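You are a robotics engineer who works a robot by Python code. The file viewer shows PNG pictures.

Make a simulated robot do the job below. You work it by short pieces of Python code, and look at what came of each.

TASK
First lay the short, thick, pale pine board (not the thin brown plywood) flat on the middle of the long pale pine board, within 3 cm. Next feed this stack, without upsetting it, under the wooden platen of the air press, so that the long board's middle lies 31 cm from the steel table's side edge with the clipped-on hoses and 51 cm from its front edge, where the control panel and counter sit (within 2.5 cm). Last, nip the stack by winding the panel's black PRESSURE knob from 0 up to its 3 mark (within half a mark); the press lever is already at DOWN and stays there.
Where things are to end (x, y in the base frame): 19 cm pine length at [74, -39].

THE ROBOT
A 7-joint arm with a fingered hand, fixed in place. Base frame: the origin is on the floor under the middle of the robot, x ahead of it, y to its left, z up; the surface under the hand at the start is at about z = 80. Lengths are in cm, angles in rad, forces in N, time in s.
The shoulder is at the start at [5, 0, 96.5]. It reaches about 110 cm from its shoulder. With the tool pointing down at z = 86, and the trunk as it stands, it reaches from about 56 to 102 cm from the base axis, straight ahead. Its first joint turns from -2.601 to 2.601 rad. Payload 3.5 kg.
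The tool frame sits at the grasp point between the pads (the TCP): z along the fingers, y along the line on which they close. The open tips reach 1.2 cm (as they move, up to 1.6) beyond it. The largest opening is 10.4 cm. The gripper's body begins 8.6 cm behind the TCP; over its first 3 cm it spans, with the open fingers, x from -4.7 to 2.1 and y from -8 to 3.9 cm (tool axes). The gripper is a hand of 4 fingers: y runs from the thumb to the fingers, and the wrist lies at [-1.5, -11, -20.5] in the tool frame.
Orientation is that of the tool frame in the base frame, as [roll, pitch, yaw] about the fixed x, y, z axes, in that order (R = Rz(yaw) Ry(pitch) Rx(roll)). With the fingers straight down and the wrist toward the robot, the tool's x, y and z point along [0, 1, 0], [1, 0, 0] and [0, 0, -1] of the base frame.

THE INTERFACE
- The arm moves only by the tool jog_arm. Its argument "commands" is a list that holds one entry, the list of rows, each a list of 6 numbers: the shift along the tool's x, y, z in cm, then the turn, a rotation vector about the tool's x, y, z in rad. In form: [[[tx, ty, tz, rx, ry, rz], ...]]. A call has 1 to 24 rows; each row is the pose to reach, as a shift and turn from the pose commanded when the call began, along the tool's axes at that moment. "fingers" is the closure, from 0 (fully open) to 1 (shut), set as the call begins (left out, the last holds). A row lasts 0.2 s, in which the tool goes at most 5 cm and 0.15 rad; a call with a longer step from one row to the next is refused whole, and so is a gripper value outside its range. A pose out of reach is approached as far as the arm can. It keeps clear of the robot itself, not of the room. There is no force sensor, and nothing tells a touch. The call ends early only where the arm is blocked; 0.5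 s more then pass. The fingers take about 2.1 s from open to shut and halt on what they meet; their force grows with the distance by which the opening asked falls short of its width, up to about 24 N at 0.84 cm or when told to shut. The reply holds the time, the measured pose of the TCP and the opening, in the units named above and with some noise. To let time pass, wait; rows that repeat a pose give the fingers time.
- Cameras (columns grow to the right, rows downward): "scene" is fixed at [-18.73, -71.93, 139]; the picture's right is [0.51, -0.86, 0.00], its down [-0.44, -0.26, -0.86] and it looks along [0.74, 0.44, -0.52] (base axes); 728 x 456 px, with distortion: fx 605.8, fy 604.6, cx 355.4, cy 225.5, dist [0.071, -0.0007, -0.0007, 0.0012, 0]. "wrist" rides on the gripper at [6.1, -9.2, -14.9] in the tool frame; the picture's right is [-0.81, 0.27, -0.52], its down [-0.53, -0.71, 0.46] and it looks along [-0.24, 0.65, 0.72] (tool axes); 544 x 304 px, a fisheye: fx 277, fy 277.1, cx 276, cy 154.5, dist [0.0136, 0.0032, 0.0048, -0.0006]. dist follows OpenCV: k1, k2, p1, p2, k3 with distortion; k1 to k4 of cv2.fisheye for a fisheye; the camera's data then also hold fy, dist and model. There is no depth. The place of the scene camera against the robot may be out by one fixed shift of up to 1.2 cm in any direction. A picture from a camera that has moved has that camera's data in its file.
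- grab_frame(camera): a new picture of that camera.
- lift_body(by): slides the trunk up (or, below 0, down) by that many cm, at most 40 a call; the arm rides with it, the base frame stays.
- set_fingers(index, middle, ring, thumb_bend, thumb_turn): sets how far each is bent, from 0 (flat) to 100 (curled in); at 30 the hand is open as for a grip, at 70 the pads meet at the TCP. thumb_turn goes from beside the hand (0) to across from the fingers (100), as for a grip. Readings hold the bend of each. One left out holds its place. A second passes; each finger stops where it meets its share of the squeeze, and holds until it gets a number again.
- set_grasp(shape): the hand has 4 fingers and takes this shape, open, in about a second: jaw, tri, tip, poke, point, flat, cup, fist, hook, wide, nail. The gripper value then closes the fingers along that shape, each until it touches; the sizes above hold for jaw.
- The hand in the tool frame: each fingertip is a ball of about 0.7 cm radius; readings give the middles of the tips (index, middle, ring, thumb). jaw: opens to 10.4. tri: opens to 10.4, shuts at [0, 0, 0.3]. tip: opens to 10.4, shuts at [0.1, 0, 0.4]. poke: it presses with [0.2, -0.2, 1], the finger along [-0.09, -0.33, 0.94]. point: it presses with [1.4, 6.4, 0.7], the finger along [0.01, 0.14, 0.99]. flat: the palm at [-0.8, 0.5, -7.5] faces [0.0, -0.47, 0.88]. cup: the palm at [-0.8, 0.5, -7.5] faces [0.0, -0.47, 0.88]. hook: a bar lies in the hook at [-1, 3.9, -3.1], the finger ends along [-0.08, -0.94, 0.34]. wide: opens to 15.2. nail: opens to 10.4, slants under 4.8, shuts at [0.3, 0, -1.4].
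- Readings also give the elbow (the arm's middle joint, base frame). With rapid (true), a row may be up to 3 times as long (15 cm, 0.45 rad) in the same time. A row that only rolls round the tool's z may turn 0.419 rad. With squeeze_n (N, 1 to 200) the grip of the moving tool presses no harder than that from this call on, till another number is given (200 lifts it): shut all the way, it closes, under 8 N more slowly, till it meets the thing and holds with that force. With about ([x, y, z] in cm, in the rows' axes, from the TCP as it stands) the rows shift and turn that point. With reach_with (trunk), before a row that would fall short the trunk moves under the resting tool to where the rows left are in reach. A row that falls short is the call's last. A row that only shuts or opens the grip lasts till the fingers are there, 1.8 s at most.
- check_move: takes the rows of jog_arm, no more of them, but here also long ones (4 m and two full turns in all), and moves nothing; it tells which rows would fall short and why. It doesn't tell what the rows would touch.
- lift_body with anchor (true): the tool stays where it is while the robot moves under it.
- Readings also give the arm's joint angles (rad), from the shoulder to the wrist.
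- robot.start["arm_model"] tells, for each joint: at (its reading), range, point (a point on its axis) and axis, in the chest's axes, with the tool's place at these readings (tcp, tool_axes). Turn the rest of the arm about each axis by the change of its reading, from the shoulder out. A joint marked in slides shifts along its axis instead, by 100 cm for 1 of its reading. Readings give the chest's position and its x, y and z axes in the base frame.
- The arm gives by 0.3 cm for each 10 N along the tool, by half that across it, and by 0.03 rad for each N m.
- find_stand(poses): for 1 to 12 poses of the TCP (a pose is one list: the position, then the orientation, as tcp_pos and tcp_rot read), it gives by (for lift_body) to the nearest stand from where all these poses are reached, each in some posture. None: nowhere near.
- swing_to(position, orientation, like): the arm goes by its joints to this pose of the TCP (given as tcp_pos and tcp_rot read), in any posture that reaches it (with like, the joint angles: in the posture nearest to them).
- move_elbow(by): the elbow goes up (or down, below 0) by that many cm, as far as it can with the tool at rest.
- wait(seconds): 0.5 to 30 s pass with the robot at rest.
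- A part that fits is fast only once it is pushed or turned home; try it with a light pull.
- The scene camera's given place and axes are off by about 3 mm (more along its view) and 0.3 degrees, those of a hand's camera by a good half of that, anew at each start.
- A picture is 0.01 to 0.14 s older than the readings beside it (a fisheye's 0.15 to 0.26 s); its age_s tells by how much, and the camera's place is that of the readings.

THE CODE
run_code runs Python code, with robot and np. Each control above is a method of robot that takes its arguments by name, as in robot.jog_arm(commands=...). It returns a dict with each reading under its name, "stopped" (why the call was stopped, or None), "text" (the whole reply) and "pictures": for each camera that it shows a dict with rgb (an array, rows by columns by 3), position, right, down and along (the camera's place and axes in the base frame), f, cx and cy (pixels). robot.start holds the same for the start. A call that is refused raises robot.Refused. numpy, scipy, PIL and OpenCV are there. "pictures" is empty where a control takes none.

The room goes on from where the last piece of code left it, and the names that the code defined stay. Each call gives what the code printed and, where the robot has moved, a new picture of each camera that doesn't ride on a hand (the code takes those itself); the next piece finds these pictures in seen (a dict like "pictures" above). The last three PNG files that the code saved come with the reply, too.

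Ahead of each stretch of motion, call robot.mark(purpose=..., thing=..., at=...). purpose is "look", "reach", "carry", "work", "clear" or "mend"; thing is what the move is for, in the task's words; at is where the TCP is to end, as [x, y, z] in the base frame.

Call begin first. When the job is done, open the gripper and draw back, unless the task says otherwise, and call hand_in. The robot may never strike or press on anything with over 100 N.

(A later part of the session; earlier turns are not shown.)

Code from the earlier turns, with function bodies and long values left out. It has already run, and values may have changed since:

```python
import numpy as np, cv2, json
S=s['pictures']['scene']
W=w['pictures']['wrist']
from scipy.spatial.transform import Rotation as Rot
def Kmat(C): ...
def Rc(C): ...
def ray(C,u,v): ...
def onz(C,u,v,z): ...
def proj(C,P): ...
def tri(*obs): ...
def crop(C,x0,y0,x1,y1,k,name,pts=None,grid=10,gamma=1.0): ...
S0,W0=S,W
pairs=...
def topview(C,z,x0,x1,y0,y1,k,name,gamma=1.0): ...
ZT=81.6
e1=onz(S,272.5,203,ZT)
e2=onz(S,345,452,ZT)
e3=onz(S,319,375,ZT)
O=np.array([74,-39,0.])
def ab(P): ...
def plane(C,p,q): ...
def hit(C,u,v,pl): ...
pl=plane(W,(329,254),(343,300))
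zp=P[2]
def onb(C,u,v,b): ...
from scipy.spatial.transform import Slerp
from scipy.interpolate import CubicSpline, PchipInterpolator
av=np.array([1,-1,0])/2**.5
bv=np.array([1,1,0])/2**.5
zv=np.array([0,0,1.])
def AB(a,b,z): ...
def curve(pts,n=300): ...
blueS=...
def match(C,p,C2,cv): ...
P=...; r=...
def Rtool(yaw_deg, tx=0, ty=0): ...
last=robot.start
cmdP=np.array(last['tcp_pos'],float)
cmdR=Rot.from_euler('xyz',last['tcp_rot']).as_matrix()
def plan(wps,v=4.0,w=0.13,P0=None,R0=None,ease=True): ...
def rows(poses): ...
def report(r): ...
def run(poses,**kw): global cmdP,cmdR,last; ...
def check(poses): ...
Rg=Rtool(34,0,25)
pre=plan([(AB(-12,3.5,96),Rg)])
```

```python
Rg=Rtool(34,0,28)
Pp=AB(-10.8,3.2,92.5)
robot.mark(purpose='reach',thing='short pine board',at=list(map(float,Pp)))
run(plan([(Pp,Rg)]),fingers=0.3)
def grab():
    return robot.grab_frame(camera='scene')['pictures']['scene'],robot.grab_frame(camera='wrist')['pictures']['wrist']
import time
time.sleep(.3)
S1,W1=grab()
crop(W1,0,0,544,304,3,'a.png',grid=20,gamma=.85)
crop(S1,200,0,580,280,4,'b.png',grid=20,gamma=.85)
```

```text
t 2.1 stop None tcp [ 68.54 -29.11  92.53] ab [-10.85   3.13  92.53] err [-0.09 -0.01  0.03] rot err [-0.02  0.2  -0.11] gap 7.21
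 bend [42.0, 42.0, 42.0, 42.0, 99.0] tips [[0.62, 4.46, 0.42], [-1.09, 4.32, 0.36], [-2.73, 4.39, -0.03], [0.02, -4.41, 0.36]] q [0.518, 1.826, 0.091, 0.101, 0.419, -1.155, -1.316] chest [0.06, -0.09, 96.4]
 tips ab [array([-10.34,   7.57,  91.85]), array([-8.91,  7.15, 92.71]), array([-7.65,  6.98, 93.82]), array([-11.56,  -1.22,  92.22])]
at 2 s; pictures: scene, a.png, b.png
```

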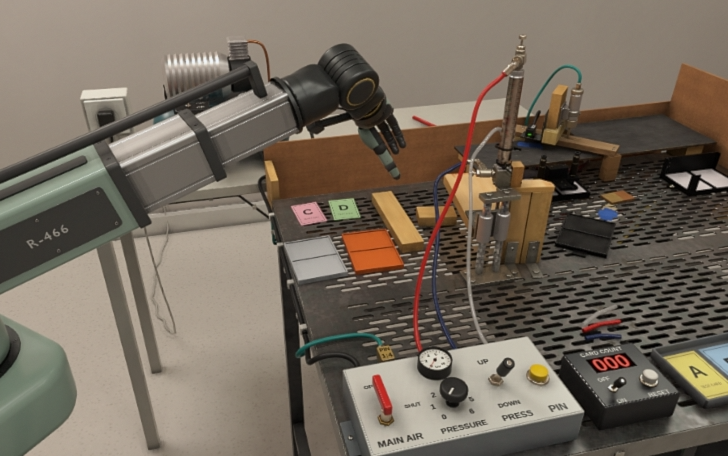

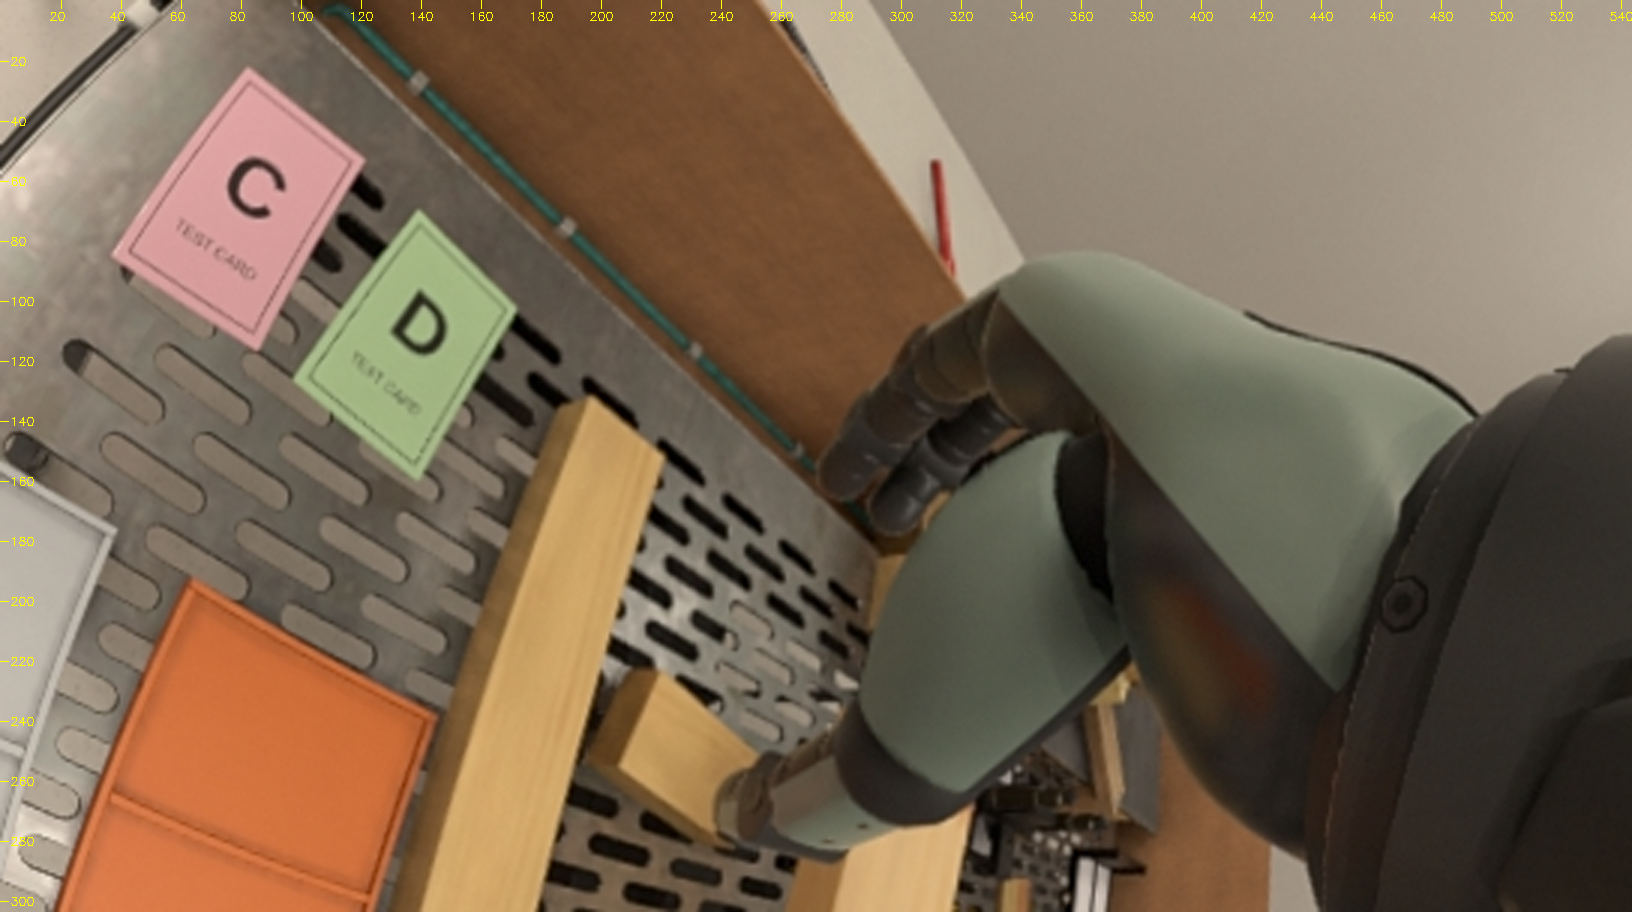

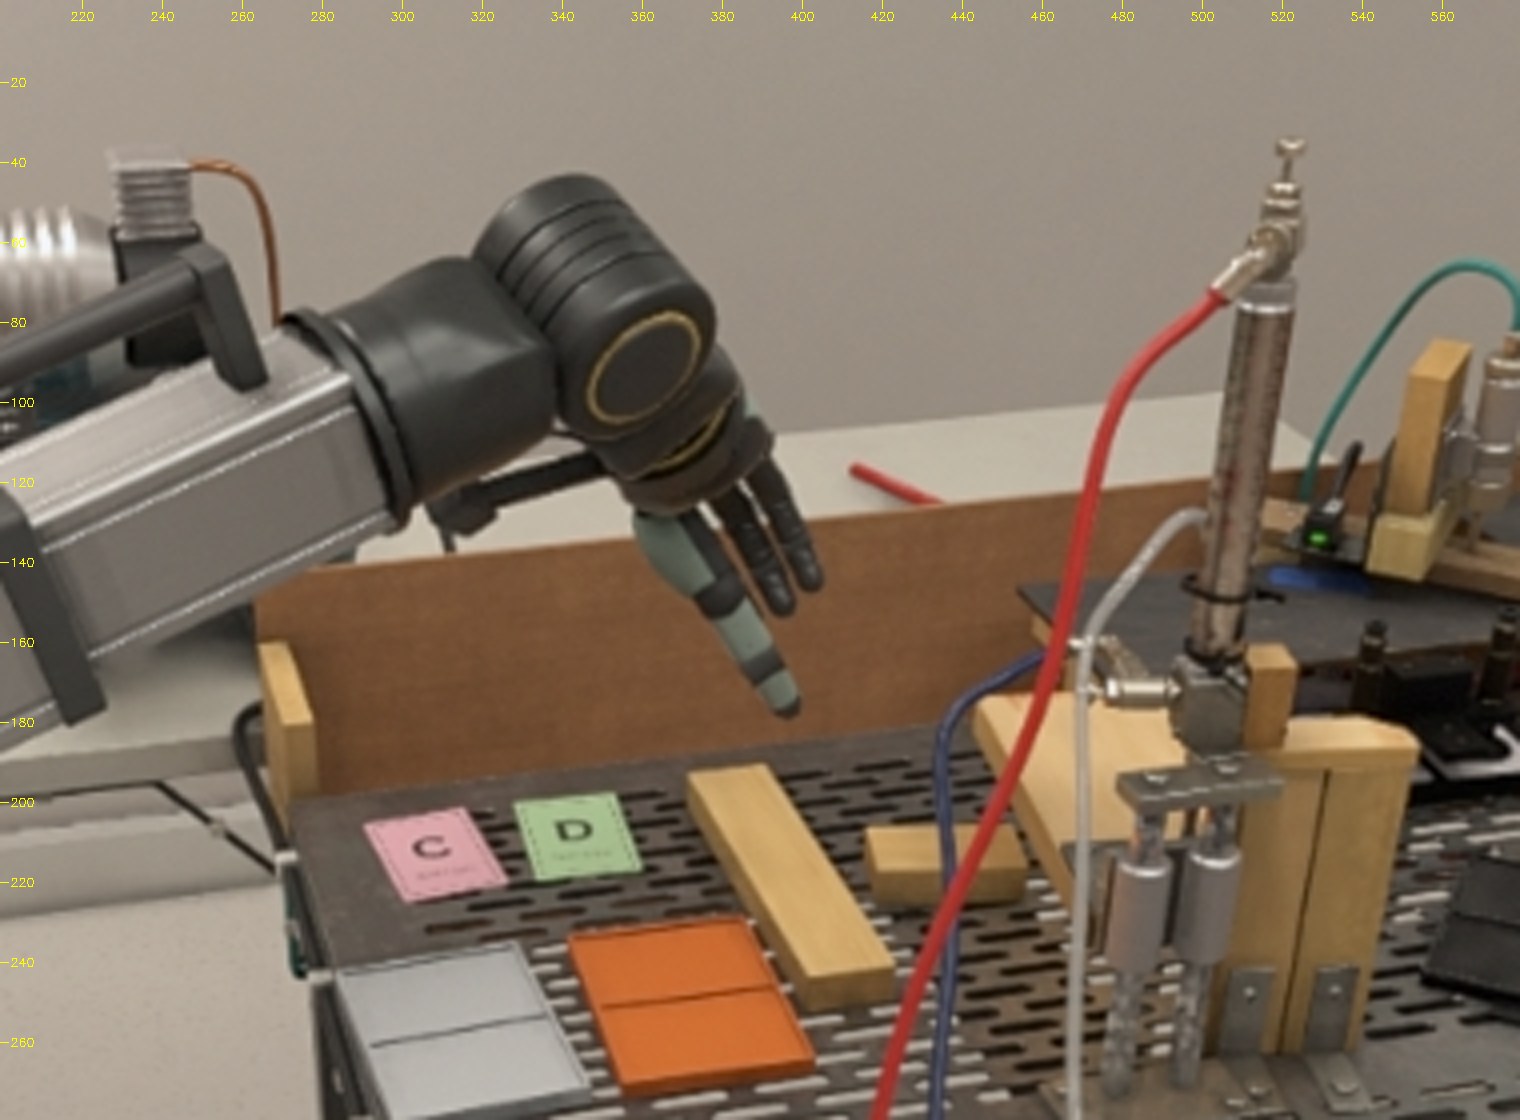

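```python
crop(W1,20,10,240,180,6,'a.png')
crop(W1,120,180,340,304,6,'b.png')
crop(S1,360,125,470,235,9,'c.png',gamma=.7)
```

```text
at 2 s; pictures: a.png, b.png, c.png
```

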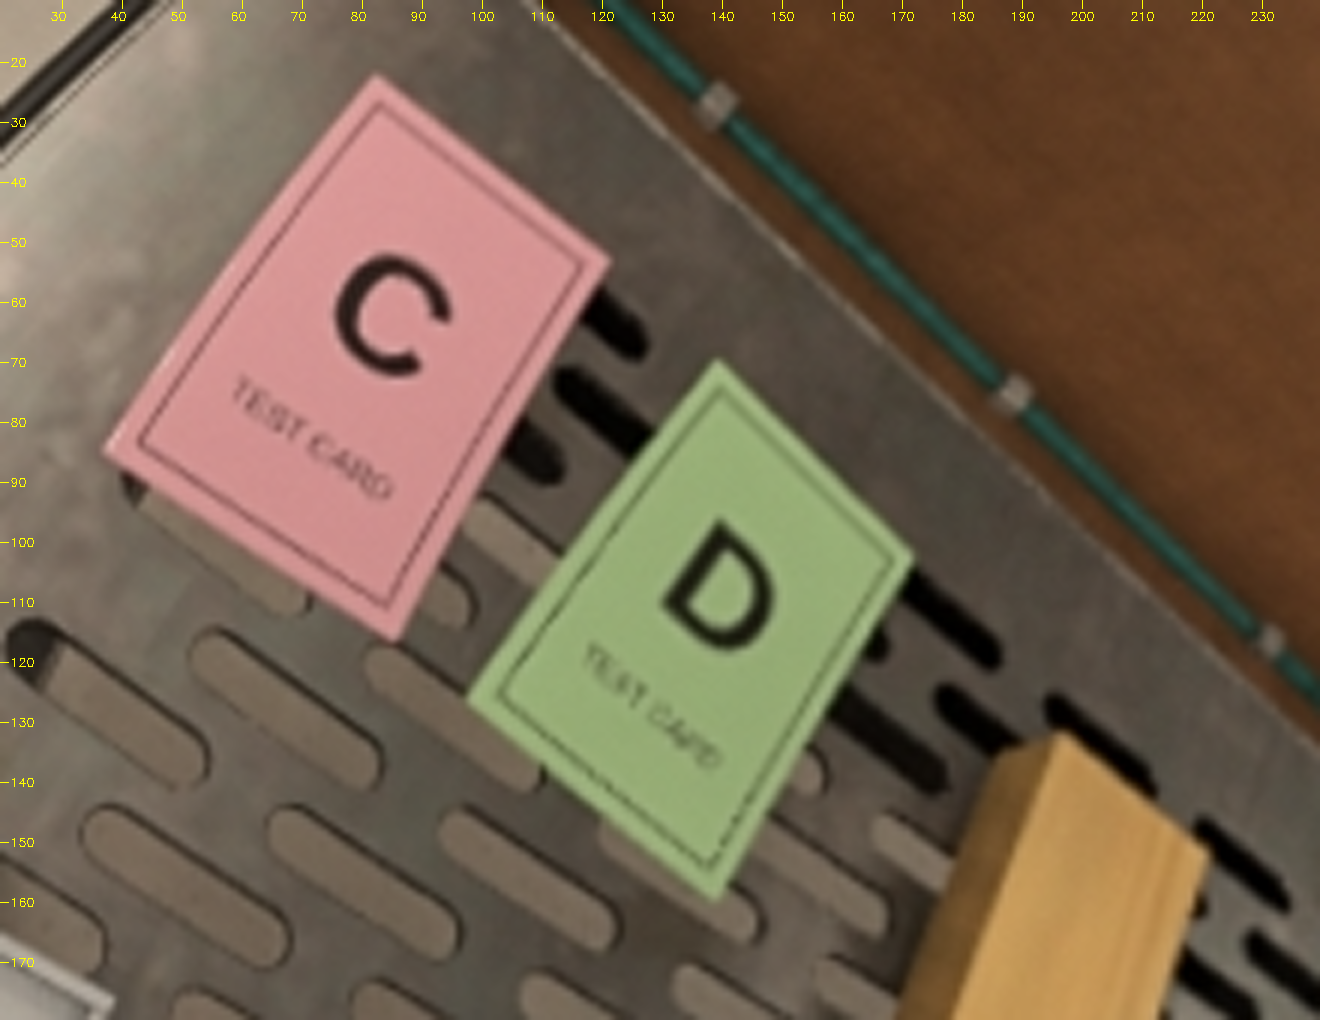

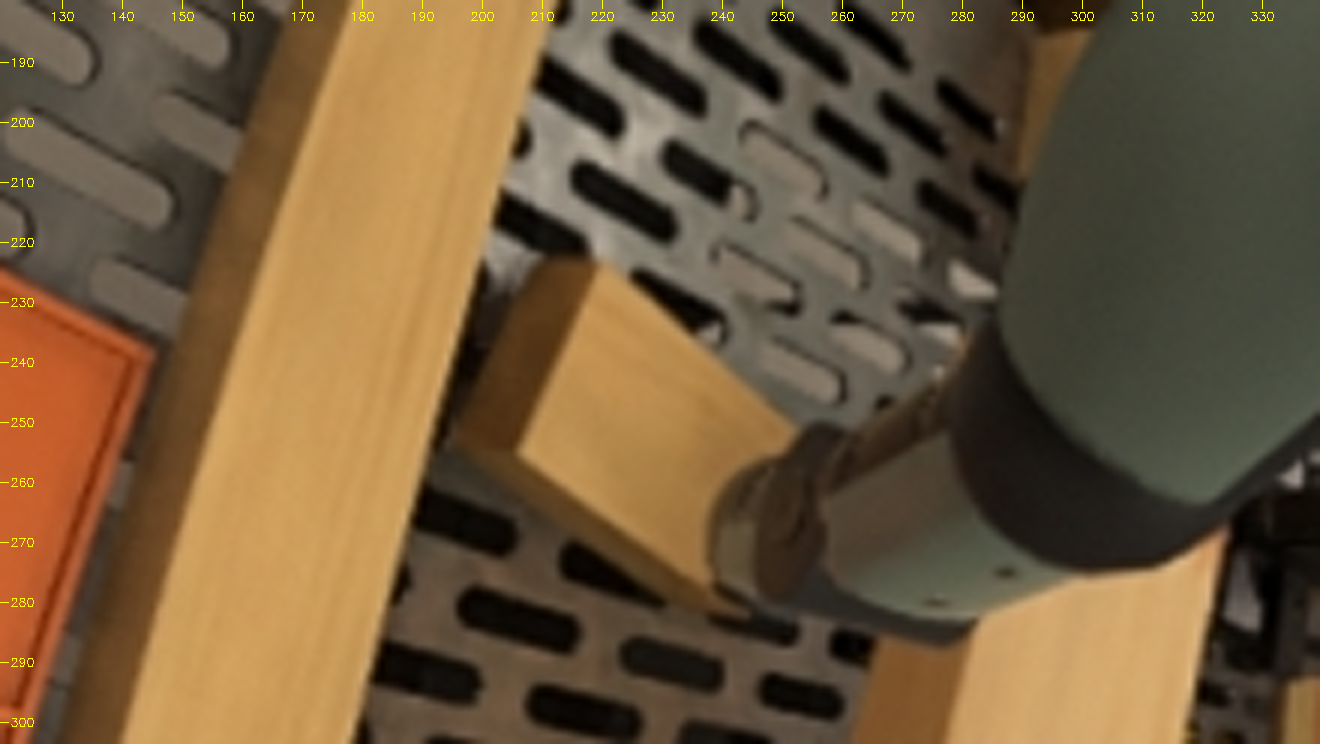

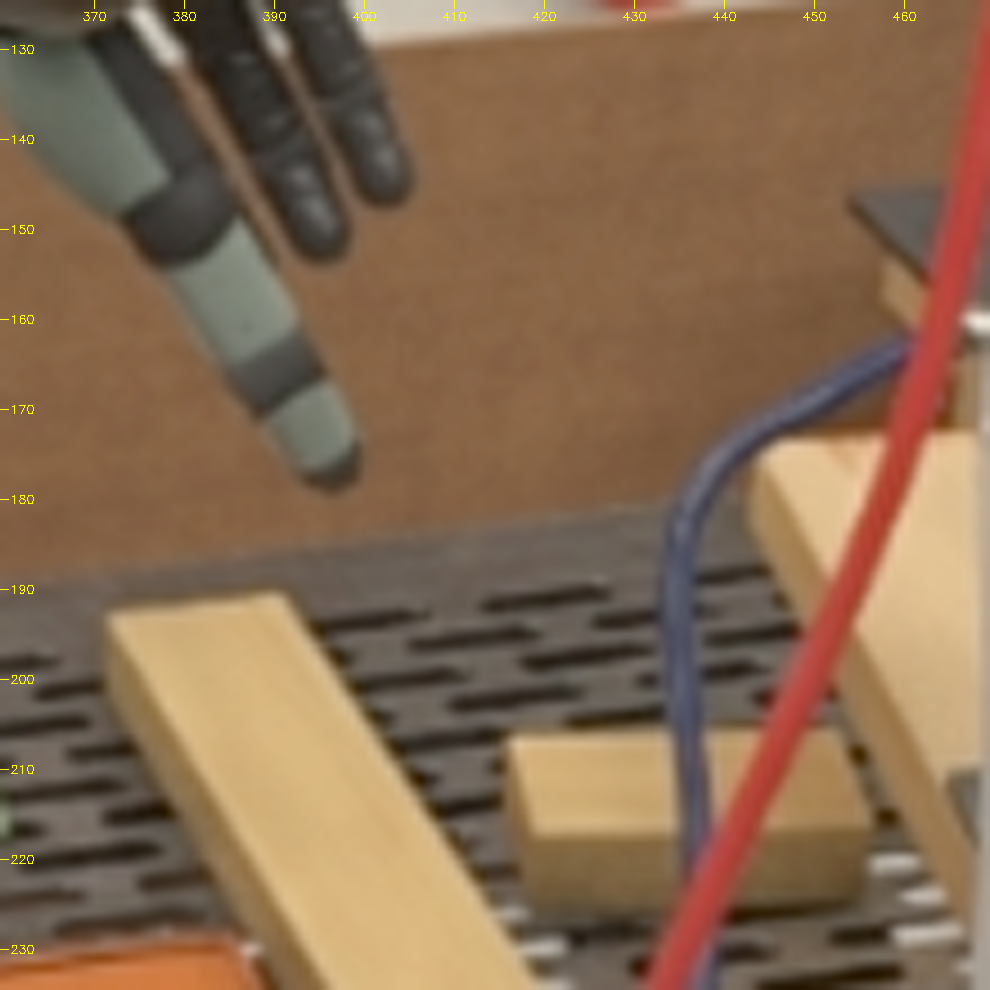

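```python
from scipy.optimize import least_squares
cams={'S':S0,'W0':W0,'W1':W1}
obs={k:{'S':a,'W0':b} for k,(a,b) in pairs.items() if k!='T'}
for k,p in {'C1':(82.3,21.7),'C2':(121.7,53),'C3':(85.5,116.8),'C4':(36.7,85),'D1':(139,69.2),'D2':(172.2,102.5),'D3':(138.7,160),'D4':(97.2,126.3),'L1':(196,131.3),'L2':(221.3,152),'O1':(63,192)}.items(): obs[k]['W1']=p
obs['s1']={'S':(415.8,206.3),'W1':(219.5,223)}
obs['s4']={'S':(418.5,217.2),'W1':(205.7,255.5)}
obs['s4b']={'S':(418.3,226),'W1':(194.7,253.3)}
obs['O2']={'S':(385,228.5),'W1':(145.3,238.3)}
obs['br']={'S':(465,210.3),'W0':(347,284)}
def tipsW(r):
    P=np.array(r['tcp_pos']);R=Rot.from_euler('xyz',r['tcp_rot']).as_matrix(); return [P+R@np.array(t) for t in r['fingertips']]
T1=tipsW(last); T0=tipsW(robot.start)
known=[(T1[1],'S',(395,150.3)),(T1[2],'S',(402,144.3)),(T1[3],'S',(395.7,175.3))]
print(proj(S0,T1),proj(S0,T0),proj(W1,T1))
def adj(C,x):
    C=dict(C); R=Rc(C)
    C['position']=C['position']+R@x[:3]; R=R@Rot.from_rotvec(x[3:6]).as_matrix()
    C['right'],C['down'],C['along']=R.T; return C
def fit():
    global XS,XW,PT
    keys=list(obs); p0=np.array([tri(*[(cams[c],*uv) for c,uv in obs[k].items()])[0] for k in keys])
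    def res(x):
        cs={c:adj(C,x[:6] if c[0]=='S' else x[6:12]) for c,C in cams.items()}; P=x[12:].reshape(-1,3); r=[]
        for k,p in zip(keys,P):
            for c,uv in obs[k].items(): r+=list((proj(cs[c],p)[0]-uv)/.5)
        for p,c,uv in known: r+=list((proj(cs[c],p)[0]-uv)/1.)
        zs=np.array([p[2] for k,p in zip(keys,P) if k[0] in 'CD']); r+=list((zs-zs.mean())/.03)
        r+=list(x[:3]/.8)+list(x[3:6]/.005)+list(x[6:9]/.18)+list(x[9:12]/.003)
        return np.array(r)
    s=least_squares(res,np.r_[np.zeros(12),p0.ravel()],loss='soft_l1')
    XS,XW=s.x[:6],s.x[6:12]; PT=dict(zip(keys,s.x[12:].reshape(-1,3)))
    print('rms',np.sqrt(np.mean(s.fun**2)),'S',Rc(S0)@XS[:3],np.degrees(XS[3:]),'W',XW[:3],np.degrees(XW[3:]))
    for k in keys: print(k,PT[k],ab(PT[k]))
fit()
for k in ['C1','C3','D2','D4','L1','L2']: print(k,tri((W0,*obs[k]['W0']),(W1,*obs[k]['W1'])))
```

```text
[[392.72 160.49]
 [401.06 156.32]
 [408.21 150.36]
 [401.49 180.49]] [[313.7   55.58]
 [322.4   57.95]
 [330.97  56.68]
 [273.2   74.05]] [[280.22 155.55]
 [297.74 168.16]
 [316.96 176.17]
 [249.25 266.08]]
rms 0.6776482430310926 S [ 0.06 -0.59 -0.11] [-0.52  0.45 -0.85] W [ 0.26 -0.34 -0.04] [-0.4  -0.01  0.23]
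C1 [64.38 -9.74 79.7 ] [-27.49  13.89  79.7 ]
C2 [ 68.36 -13.03  79.71] [-22.36  14.38  79.71]
C3 [ 63.4  -18.93  79.71] [-21.69   6.69  79.71]
C4 [ 59.45 -15.67  79.7 ] [-26.79   6.21  79.7 ]
D1 [ 70.11 -14.8   79.7 ] [-19.86  14.36  79.7 ]
D2 [ 73.53 -18.7   79.71] [-14.68  14.02  79.71]
D3 [ 67.72 -23.74  79.71] [-15.23   6.35  79.71]
D4 [ 64.32 -19.92  79.71] [-20.34   6.65  79.71]
L1 [ 74.1  -22.46  81.72] [-11.63  11.77  81.72]
L2 [ 76.96 -25.33  81.84] [-7.57 11.76 81.84]
L3 [ 63.26 -38.78  82.04] [-7.75 -7.43 82.04]
L4 [ 60.55 -35.89  81.91] [-11.71  -7.31  81.91]
O1 [ 59.57 -24.41  80.69] [-20.52   0.11  80.69]
s1 [ 73.52 -32.41  81.99] [-5.    4.32 81.99]
s4 [ 70.26 -34.6   82.01] [-5.75  0.47 82.01]
s4b [ 70.46 -34.65  80.04] [-5.58  0.57 80.04]
O2 [ 65.23 -30.45  80.84] [-12.25  -0.16  80.84]
br [ 65.79 -44.6   88.67] [-1.85 -9.76 88.67]
C1 (array([64.5 , -9.55, 78.78]), [0.09, 0.09])
C3 (array([ 63.53, -18.98,  78.77]), [0.03, 0.03])
D2 (array([ 73.85, -18.7 ,  78.88]), [0.04, 0.04])
D4 (array([ 64.52, -20.  ,  78.73]), [0.04, 0.04])
L1 (array([ 74.47, -22.51,  80.89]), [0.0, 0.0])
L2 (array([ 77.47, -25.44,  80.97]), [0.0, 0.0])
at 2 s; pictures: none, as the robot has not moved
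```

```python
crop(S0,250,25,345,85,12,'a.png',gamma=.6,pts=proj(adj(S0,XS),T0))
crop(W1,225,130,335,295,6,'b.png',gamma=.6,pts=proj(W1,T1))
crop(W0,215,115,335,304,5,'c.png',gamma=.6,pts=proj(W0,T0))
print(proj(adj(S0,XS),T0),proj(adj(S0,XS),T1),proj(adj(W1,XW),T1))
```

```text
[[308.11  47.72]
 [316.78  50.24]
 [325.36  49.11]
 [266.91  65.46]] [[386.   154.38]
 [394.37 150.34]
 [401.58 144.49]
 [394.22 174.43]] [[276.85 157.97]
 [294.44 170.41]
 [313.71 178.29]
 [245.64 268.9 ]]
at 2 s; pictures: a.png, b.png, c.png
```

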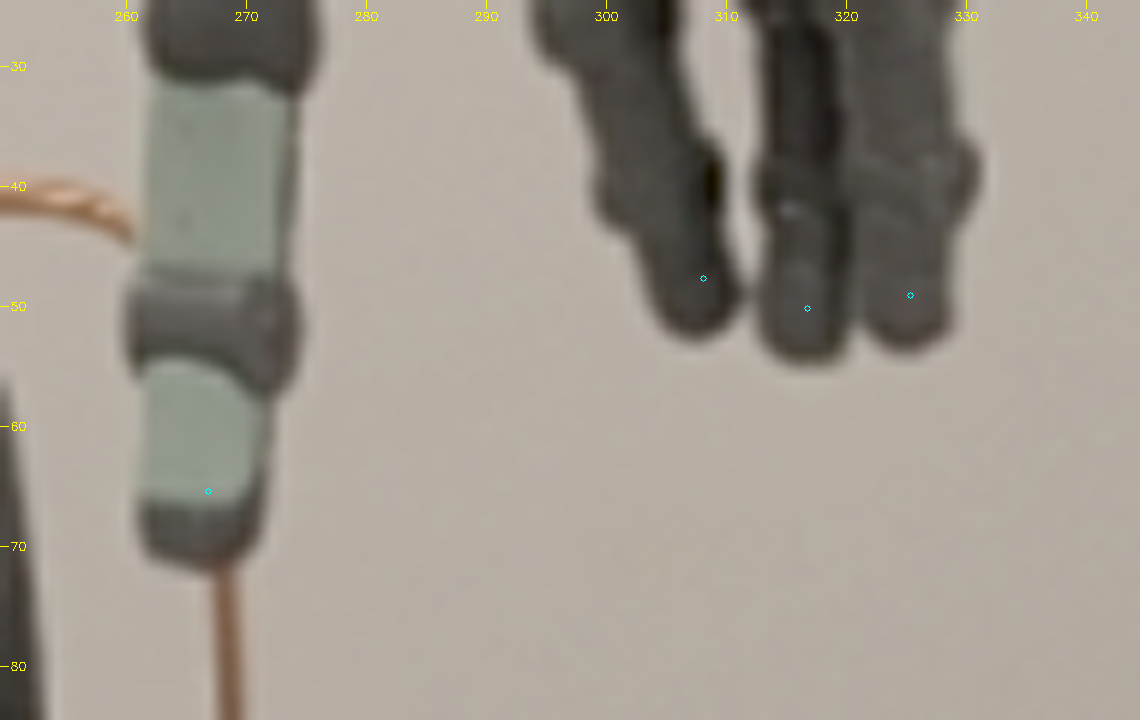

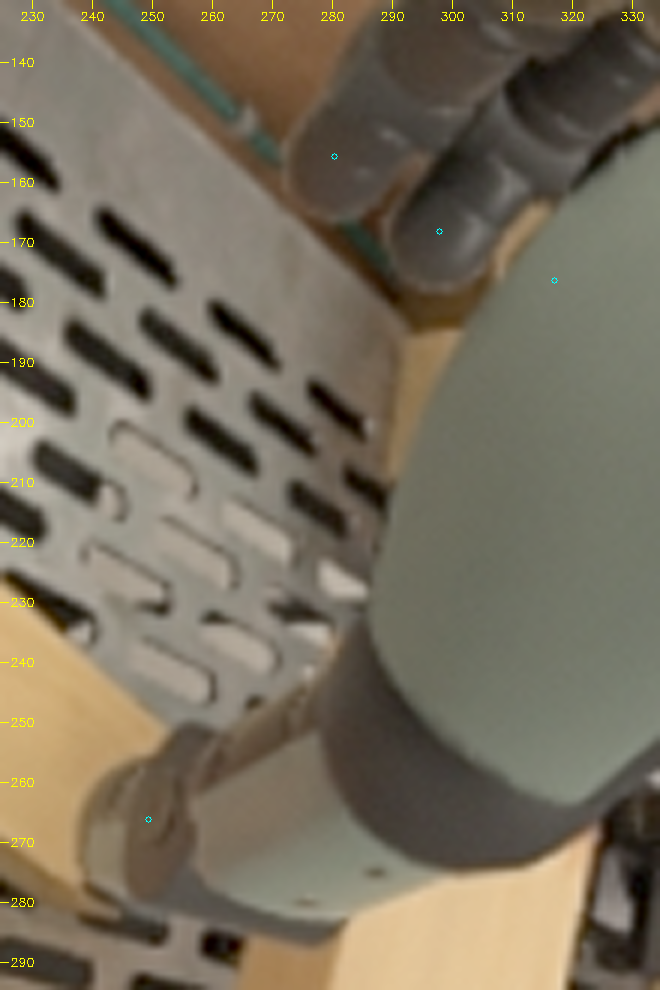

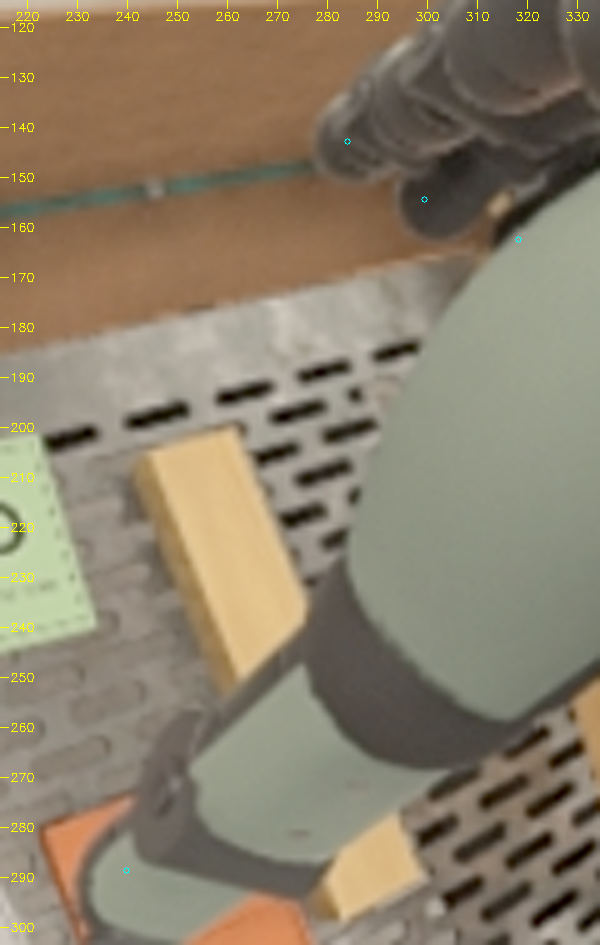

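```python
known=[(T1[1],'S',(395,150.0)),(T1[2],'S',(402,144)),(T1[3],'S',(395.5,174.8)),
(T0[0],'S',(307.4,48.6)),(T0[1],'S',(316.6,50.7)),(T0[2],'S',(325,49.6)),(T0[3],'S',(266.2,66.8)),
(T1[0],'W1',(280.3,157.5)),(T1[1],'W1',(298,169)),(T1[3],'W1',(249,268)),(T0[0],'W0',(285,143.3)),(T0[1],'W0',(302,154.5))]
def fit(show=True,zprior=None):
    global XS,XW,PT,CS
    keys=list(obs); p0=np.array([tri(*[(cams[c],*uv) for c,uv in obs[k].items()])[0] for k in keys])
    wk=[c for c in cams if c[0]=='W']; n0=12+6*len(wk)
    def mk(x):
        cs={c:adj(C,x[:6] if c[0]=='S' else x[6:12]) for c,C in cams.items()}
        cw={c:(adj(cs[c],x[12+6*wk.index(c):18+6*wk.index(c)]) if c in wk else cs[c]) for c in cs}
        return cs,cw
    def res(x):
        cs,cw=mk(x); P=x[n0:].reshape(-1,3); r=[]
        for k,p in zip(keys,P):
            for c,uv in obs[k].items(): r+=list((proj(cw[c],p)[0]-uv)/.5)
        for p,c,uv in known: r+=list((proj(cs[c],p)[0]-uv)/1.2)
        zs=np.array([p[2] for k,p in zip(keys,P) if k[0] in 'CD']); r+=list((zs-zs.mean())/.03)
        if zprior: r.append((zs.mean()-zprior[0])/zprior[1])
        r+=list(x[:3]/.8)+list(x[3:6]/.005)+list(x[6:9]/.18)+list(x[9:12]/.003)
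        r+=list((x[12:n0].reshape(-1,6)/[.06,.06,.06,.002,.002,.002]).ravel())
        return np.array(r)
    s=least_squares(res,np.r_[np.zeros(n0),p0.ravel()])
    XS,XW=s.x[:6],s.x[6:12]; PT=dict(zip(keys,s.x[n0:].reshape(-1,3))); CS=mk(s.x)[1]
    cov=np.linalg.inv(s.jac.T@s.jac); sd=np.sqrt(np.diag(cov))[n0:].reshape(-1,3)
    print('chi2',np.sum(s.fun**2),len(s.fun)-len(s.x),'S',Rc(S0)@XS[:3],np.degrees(XS[3:]),'W',XW[:3],np.degrees(XW[3:]), (s.x[12:n0].reshape(-1,6)*[1,1,1,57,57,57]))
    if show:
        for k,d in zip(keys,sd): print(k,PT[k],ab(PT[k]),d)
fit()
```

```text
chi2 50.38495738921007 72 S [-0.14 -1.11  0.05] [-0.53  0.2  -0.45] W [-0.   -0.16 -0.01] [-0.16 -0.03  0.18] [[ 0.02  0.03  0.01 -0.08  0.03 -0.13]
 [ 0.04 -0.09 -0.02  0.07  0.06  0.22]]
C1 [64.24 -9.64 79.64] [-27.66  13.86  79.64] [0.12 0.11 0.15]
C2 [ 68.22 -12.92  79.64] [-22.53  14.35  79.64] [0.13 0.1  0.15]
C3 [ 63.27 -18.83  79.64] [-21.85   6.67  79.64] [0.12 0.09 0.15]
C4 [ 59.32 -15.59  79.63] [-26.93   6.17  79.63] [0.11 0.09 0.15]
D1 [ 69.97 -14.69  79.63] [-20.04  14.34  79.63] [0.14 0.1  0.15]
D2 [ 73.39 -18.58  79.64] [-14.87  14.01  79.64] [0.15 0.09 0.15]
D3 [ 67.59 -23.62  79.64] [-15.41   6.34  79.64] [0.13 0.08 0.15]
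D4 [ 64.19 -19.81  79.64] [-20.5    6.63  79.64] [0.12 0.09 0.15]
L1 [ 74.03 -22.33  81.55] [-11.77  11.8   81.55] [0.18 0.09 0.19]
L2 [ 76.94 -25.2   81.63] [-7.68 11.83 81.63] [0.19 0.09 0.18]
L3 [ 63.25 -38.73  81.79] [-7.79 -7.41 81.79] [0.16 0.12 0.18]
L4 [ 60.51 -35.83  81.68] [-11.78  -7.29  81.68] [0.15 0.11 0.18]
O1 [ 59.48 -24.3   80.51] [-20.66   0.13  80.51] [0.12 0.08 0.18]
s1 [ 73.54 -32.31  81.7 ] [-5.05  4.41 81.7 ] [0.18 0.1  0.18]
s4 [ 70.27 -34.51  81.72] [-5.81  0.53 81.72] [0.16 0.1  0.17]
s4b [ 70.46 -34.55  79.75] [-5.65  0.65 79.75] [0.16 0.11 0.18]
O2 [ 65.16 -30.33  80.63] [-12.38  -0.12  80.63] [0.14 0.09 0.17]
br [ 65.84 -44.61  88.36] [-1.81 -9.74 88.36] [0.17 0.13 0.17]
at 2 s; pictures: none, as the robot has not moved
```

```python
Sc,W0c,W1c=CS['S'],CS['W0'],CS['W1']; ZT=79.62
sc=[ab(onz(Sc,*p,81.68)) for p in [(415.8,206.3),(452,205.5),(456.3,216),(418.5,217.2)]]
print(sc,np.mean(sc,0))
print([ab(onz(W1c,*p,81.68)) for p in [(219.5,223),(251,251.5),(205.7,255.5),(237,275)]])
zp=88.36
for p in [(443.7,173.7),(467,172.5),(465,209)]: print('S',ab(onz(Sc,*p,zp)))
for p in [(334,250),(347,285),(359.3,232),(372,272)]: print('W0',ab(onz(W0c,*p,zp)))
for p in [(282,284),(277,303),(323.5,268),(317,303)]: print('W1',ab(onz(W1c,*p,zp)))
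for p in [(265.5,286),(261,303)]: print('W1 bottom',ab(onz(W1c,*p,zp-2)))
for p in [(376,270),(366,280),(357,287),(351,294),(348,303)]:
    P,r=match(W0c,p,Sc,blueS[:120]);print('blue',ab(P),r)
print('edge',[ab(onz(Sc,*p,ZT)) for p in [(272.5,203),(319,375),(345,452)]],[ab(onz(W0c,*p,ZT)) for p in [(135.5,202),(165,300)]],ab(onz(W1c,22,35,ZT)))
print('front',[ab(onz(Sc,*p,ZT)) for p in [(560,453),(600,443),(720,415)]])
crop(S0,520,370,728,456,6,'a.png',gamma=.7)
```

```text
[array([-4.98,  4.52, 81.68]), array([ 1.84,  3.18, 81.68]), array([ 1.12, -0.69, 81.68]), array([-5.84,  0.55, 81.68])] [-1.96  1.89 81.68]
[array([-5.05,  4.41, 81.68]), array([ 1.18,  3.09, 81.68]), array([-5.75,  0.55, 81.68]), array([-0.39, -0.23, 81.68])]
S [-0.18  3.89 88.36]
S [ 4.2   3.33 88.36]
S [-1.56 -9.26 88.36]
W0 [-1.49 -2.68 88.36]
W0 [-1.99 -9.89 88.36]
W0 [ 7.36 -2.13 88.36]
W0 [  6.01 -10.97  88.36]
W1 [-1.35 -0.7  88.36]
W1 [-1.62 -2.65 88.36]
W1 [ 7.93  2.91 88.36]
W1 [ 7.44 -1.7  88.36]
W1 bottom [-1.15 -1.09 86.36]
W1 bottom [-1.35 -2.91 86.36]
blue [-2.47 -8.04 96.59] [0.03, 0.03]
blue [-5.   -8.52 96.02] [0.0, 0.0]
blue [-6.58 -8.85 95.09] [0.01, 0.01]
blue [-7.39 -9.58 94.09] [0.02, 0.02]
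blue [ -7.97 -10.88  93.23] [0.01, 0.01]
edge [array([-30.94,  15.84,  79.62]), array([-31.24, -32.01,  79.62]), array([-30.71, -44.55,  79.62])] [array([-30.84,  17.33,  79.62]), array([-31.14,   0.37,  79.62])] [-30.79   8.67  79.62]
front [array([ -6.64, -50.44,  79.62]), array([ -1.37, -50.24,  79.62]), array([ 15.19, -49.73,  79.62])]
at 2 s; pictures: a.png
```

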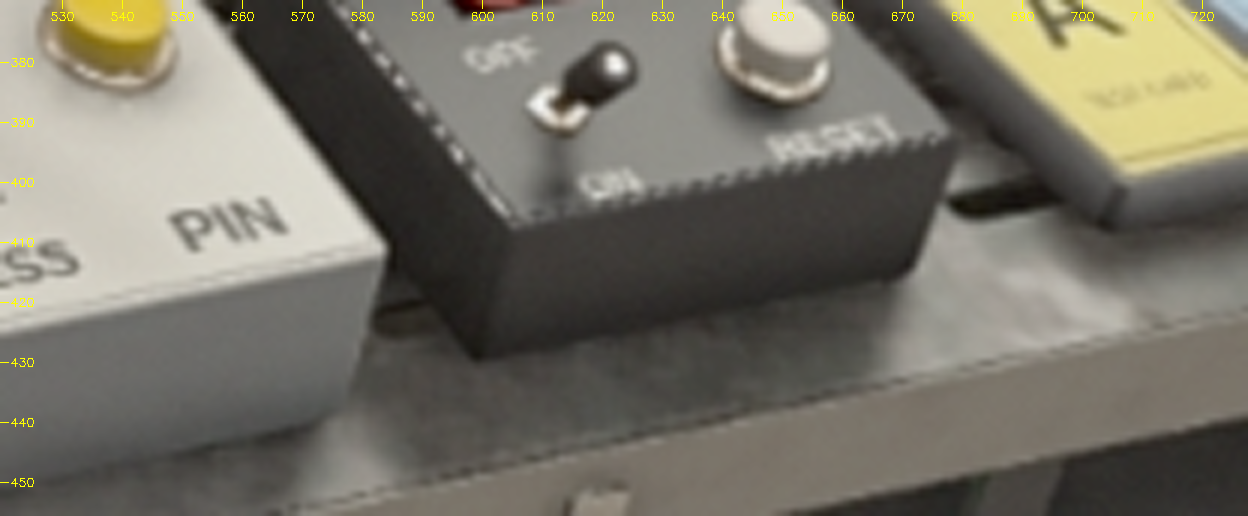

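```python
Rg=Rtool(34.5,0,28)
Pg=AB(-3.45,2.12,81.3)
robot.mark(purpose='reach',thing='short pine board',at=list(map(float,Pg)))
run(plan([(AB(-5.4,2.45,85.0),Rg),(Pg,Rg)],v=2.6))
time.sleep(.3)
S2,W2=grab()
crop(W2,100,60,420,304,4,'a.png',grid=20,gamma=.85)
crop(S2,300,70,560,280,5,'b.png',grid=20,gamma=.75)
```

```text
t 3.9 stop None tcp [ 72.96 -34.97  81.47] ab [-3.59  2.11 81.47] err [-0.1   0.09  0.17] rot err [-0.04  0.13 -0.12] gap 7.21
 bend [42.0, 42.0, 42.0, 42.0, 99.0] tips [[0.62, 4.46, 0.42], [-1.09, 4.32, 0.36], [-2.73, 4.39, -0.03], [0.02, -4.41, 0.36]] q [0.567, 1.63, 0.117, 0.127, 0.503, -1.005, -1.47] chest [0.04, -0.09, 96.41]
 tips ab [array([-3.11,  6.56, 80.8 ]), array([-1.68,  6.15, 81.65]), array([-0.42,  5.99, 82.77]), array([-4.25, -2.25, 81.15])]
at 4 s; pictures: scene, a.png, b.png
```

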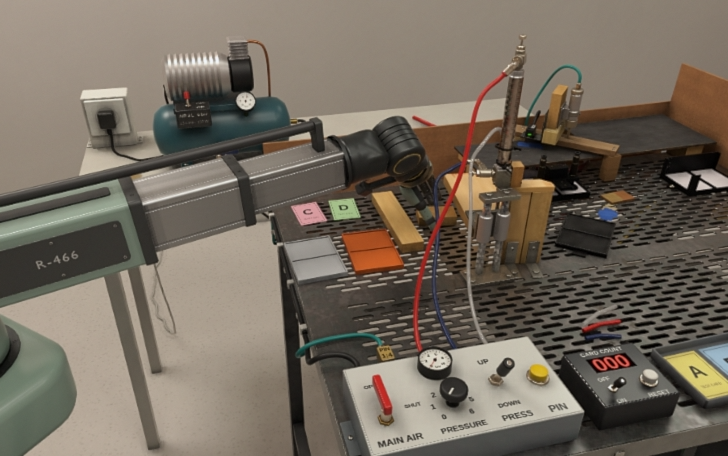

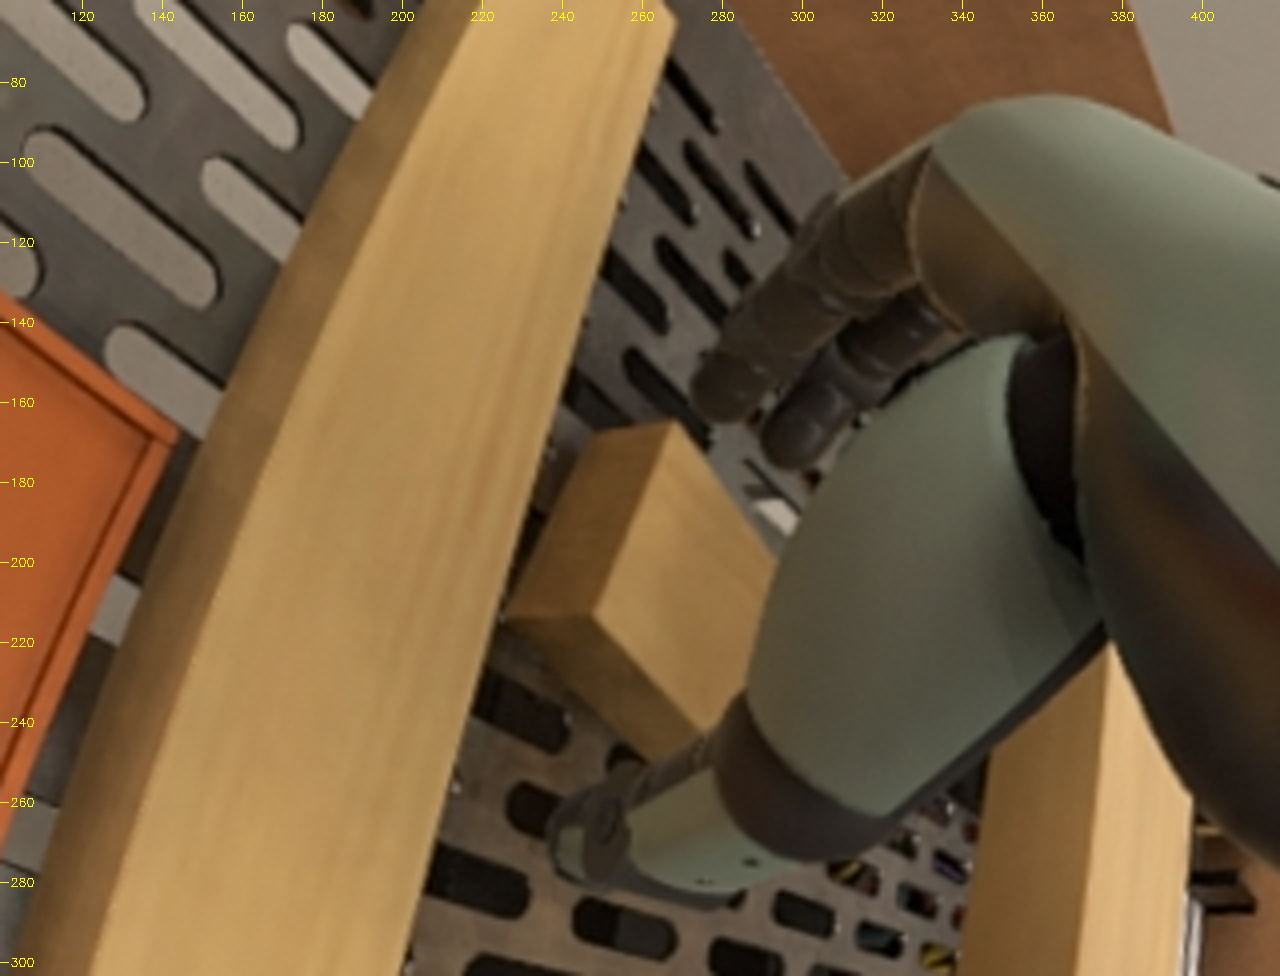

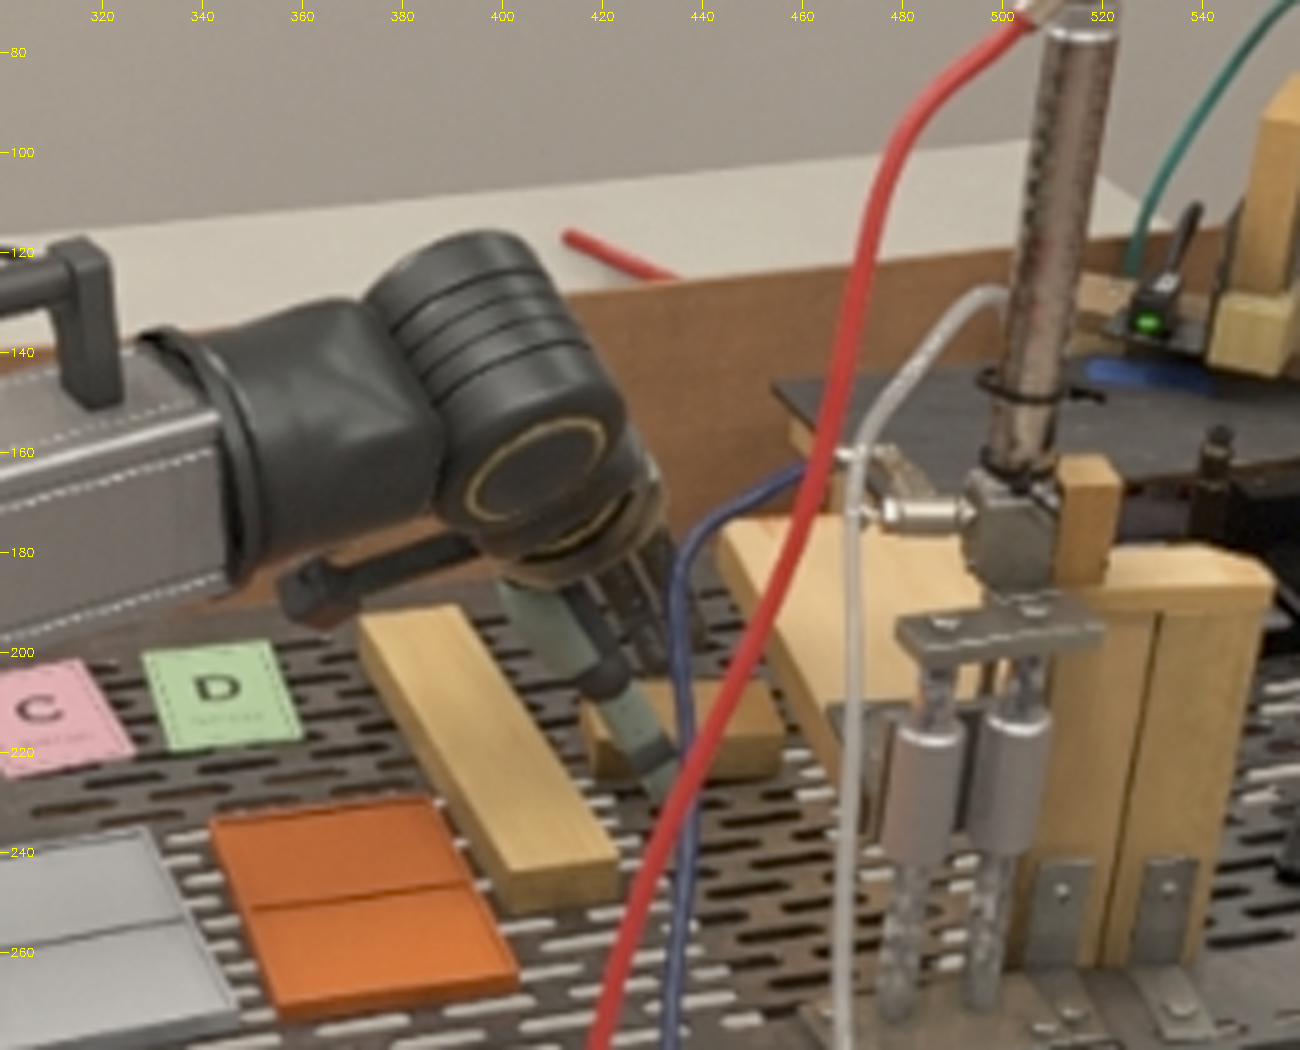

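```python
cams['W2']=W2
obs['s1']['W2']=(268,164.5);obs['s4']['W2']=(247.3,213);obs['s4b']['W2']=(225.5,214.5);obs['O2']['W2']=(143.7,168.5);obs['L2']['W2']=(268.5,64.5)
fit()
crop(W2,0,0,544,304,3,'a.png',grid=20,pts=proj(CS['W2'],list(PT.values())))
```

```text
chi2 55.195628617821384 82 S [-0.2  -1.19  0.03] [-0.52  0.16 -0.37] W [ 0.02 -0.16  0.  ] [-0.16 -0.09  0.21] [[ 0.02  0.04  0.   -0.09  0.01 -0.12]
 [ 0.01 -0.1  -0.03  0.08  0.01  0.24]
 [ 0.05  0.01  0.01 -0.02  0.04 -0.03]]
C1 [64.22 -9.59 79.61] [-27.71  13.88  79.61] [0.12 0.1  0.13]
C2 [ 68.19 -12.88  79.62] [-22.58  14.36  79.62] [0.13 0.09 0.13]
C3 [ 63.24 -18.79  79.62] [-21.9    6.68  79.62] [0.11 0.08 0.13]
C4 [ 59.3  -15.55  79.61] [-26.98   6.19  79.61] [0.11 0.09 0.13]
D1 [ 69.94 -14.65  79.61] [-20.09  14.35  79.61] [0.13 0.09 0.13]
D2 [ 73.36 -18.54  79.62] [-14.92  14.01  79.62] [0.14 0.08 0.13]
D3 [ 67.55 -23.59  79.61] [-15.46   6.34  79.61] [0.12 0.07 0.13]
D4 [ 64.16 -19.77  79.61] [-20.55   6.64  79.61] [0.12 0.08 0.13]
L1 [ 74.   -22.3   81.52] [-11.81  11.81  81.52] [0.17 0.08 0.17]
L2 [ 76.87 -25.16  81.65] [-7.76 11.81 81.65] [0.16 0.07 0.13]
L3 [ 63.23 -38.7   81.73] [-7.83 -7.41 81.73] [0.16 0.11 0.17]
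L4 [ 60.49 -35.8   81.63] [-11.82  -7.29  81.63] [0.15 0.1  0.17]
O1 [ 59.46 -24.26  80.48] [-20.7    0.14  80.48] [0.11 0.07 0.16]
s1 [ 73.52 -32.29  81.65] [-5.09  4.41 81.65] [0.17 0.07 0.14]
s4 [ 70.27 -34.45  81.61] [-5.86  0.57 81.61] [0.15 0.08 0.14]
s4b [ 70.43 -34.54  79.67] [-5.68  0.63 79.67] [0.15 0.08 0.15]
O2 [ 65.14 -30.31  80.58] [-12.41  -0.11  80.58] [0.12 0.07 0.16]
br [ 65.82 -44.59  88.3 ] [-1.83 -9.74 88.3 ] [0.17 0.11 0.15]
at 4 s; pictures: a.png
```

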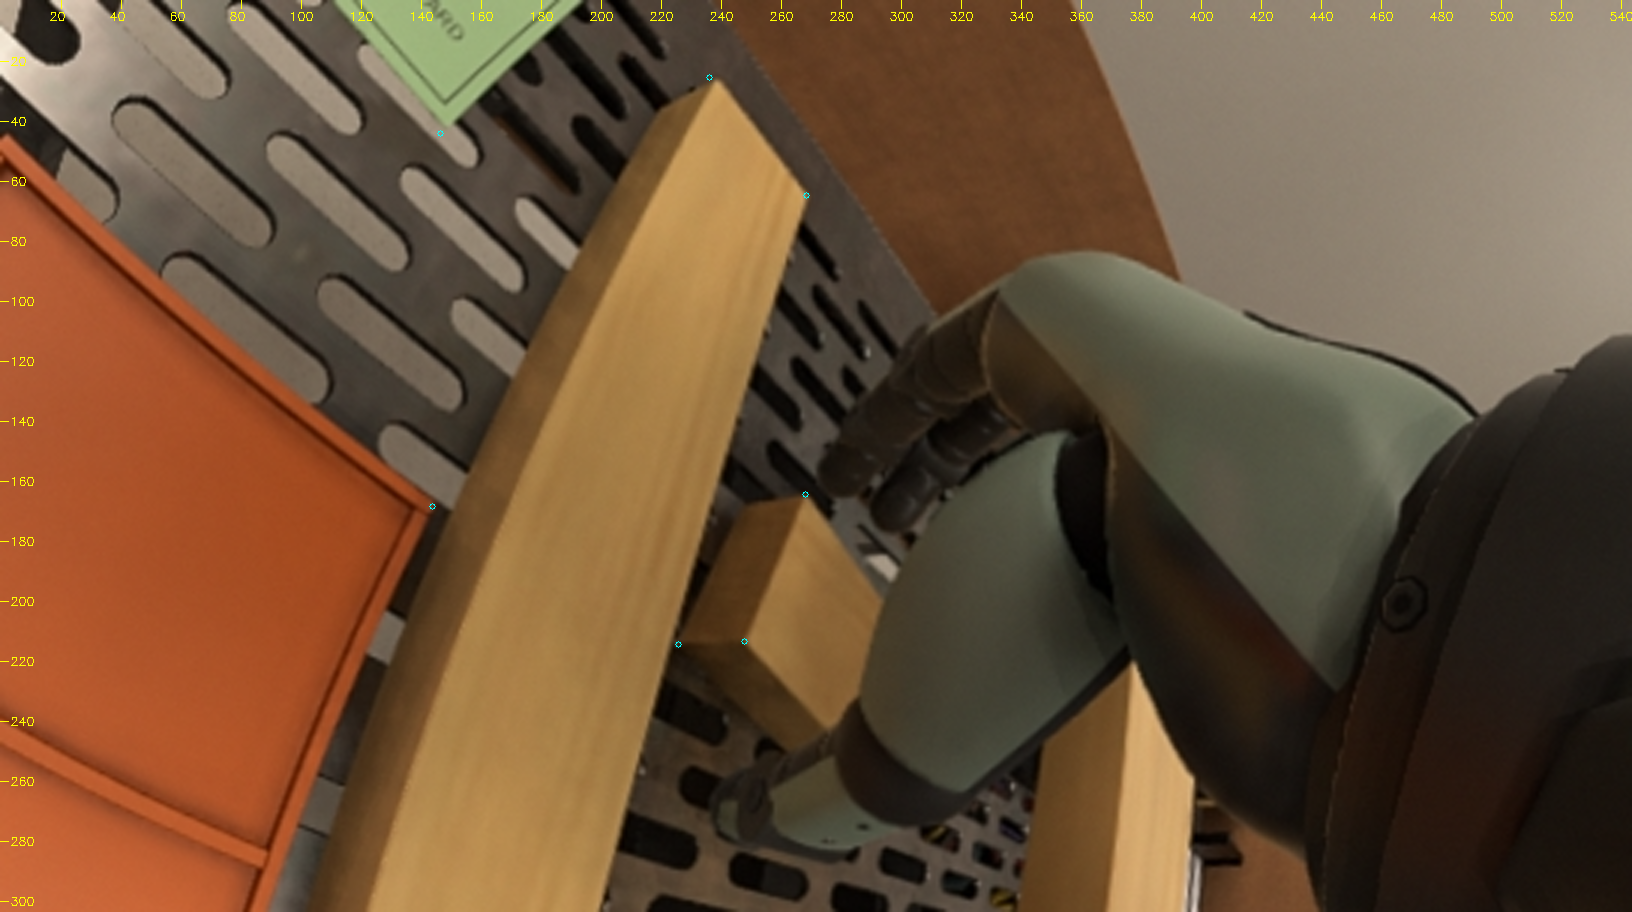

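```python
Pg=AB(-3.4,2.12,81.08)
robot.mark(purpose='reach',thing='short pine board',at=list(map(float,Pg)))
run([(Pg,Rg)]*5,fingers=1.0,squeeze_n=12)
time.sleep(.3)
S3,W3=grab()
crop(W3,160,100,400,304,5,'a.png',grid=20,gamma=.75)
crop(S3,370,150,490,260,8,'b.png',grid=20,gamma=.75)
```

```text
t 5.5 stop None tcp [ 72.98 -35.06  81.33] ab [-3.51  2.06 81.33] err [-0.11  0.04  0.25] rot err [ 0.29 -0.45 -0.06] gap 4.54
 bend [45.0, 57.0, 58.0, 53.0, 100.0] tips [[0.5, 3.99, 0.36], [-1.11, 2.39, 0.34], [-2.74, 2.26, -0.05], [0.04, -2.89, 0.34]] q [0.569, 1.627, 0.117, 0.127, 0.515, -0.998, -1.475] chest [0.02, -0.06, 96.4]
 tips ab [array([-3.04,  6.04, 80.81]), array([-1.95,  4.2 , 81.57]), array([-0.74,  3.84, 82.68]), array([-3.91, -0.8 , 80.98])]
at 6 s; pictures: scene, a.png, b.png
```

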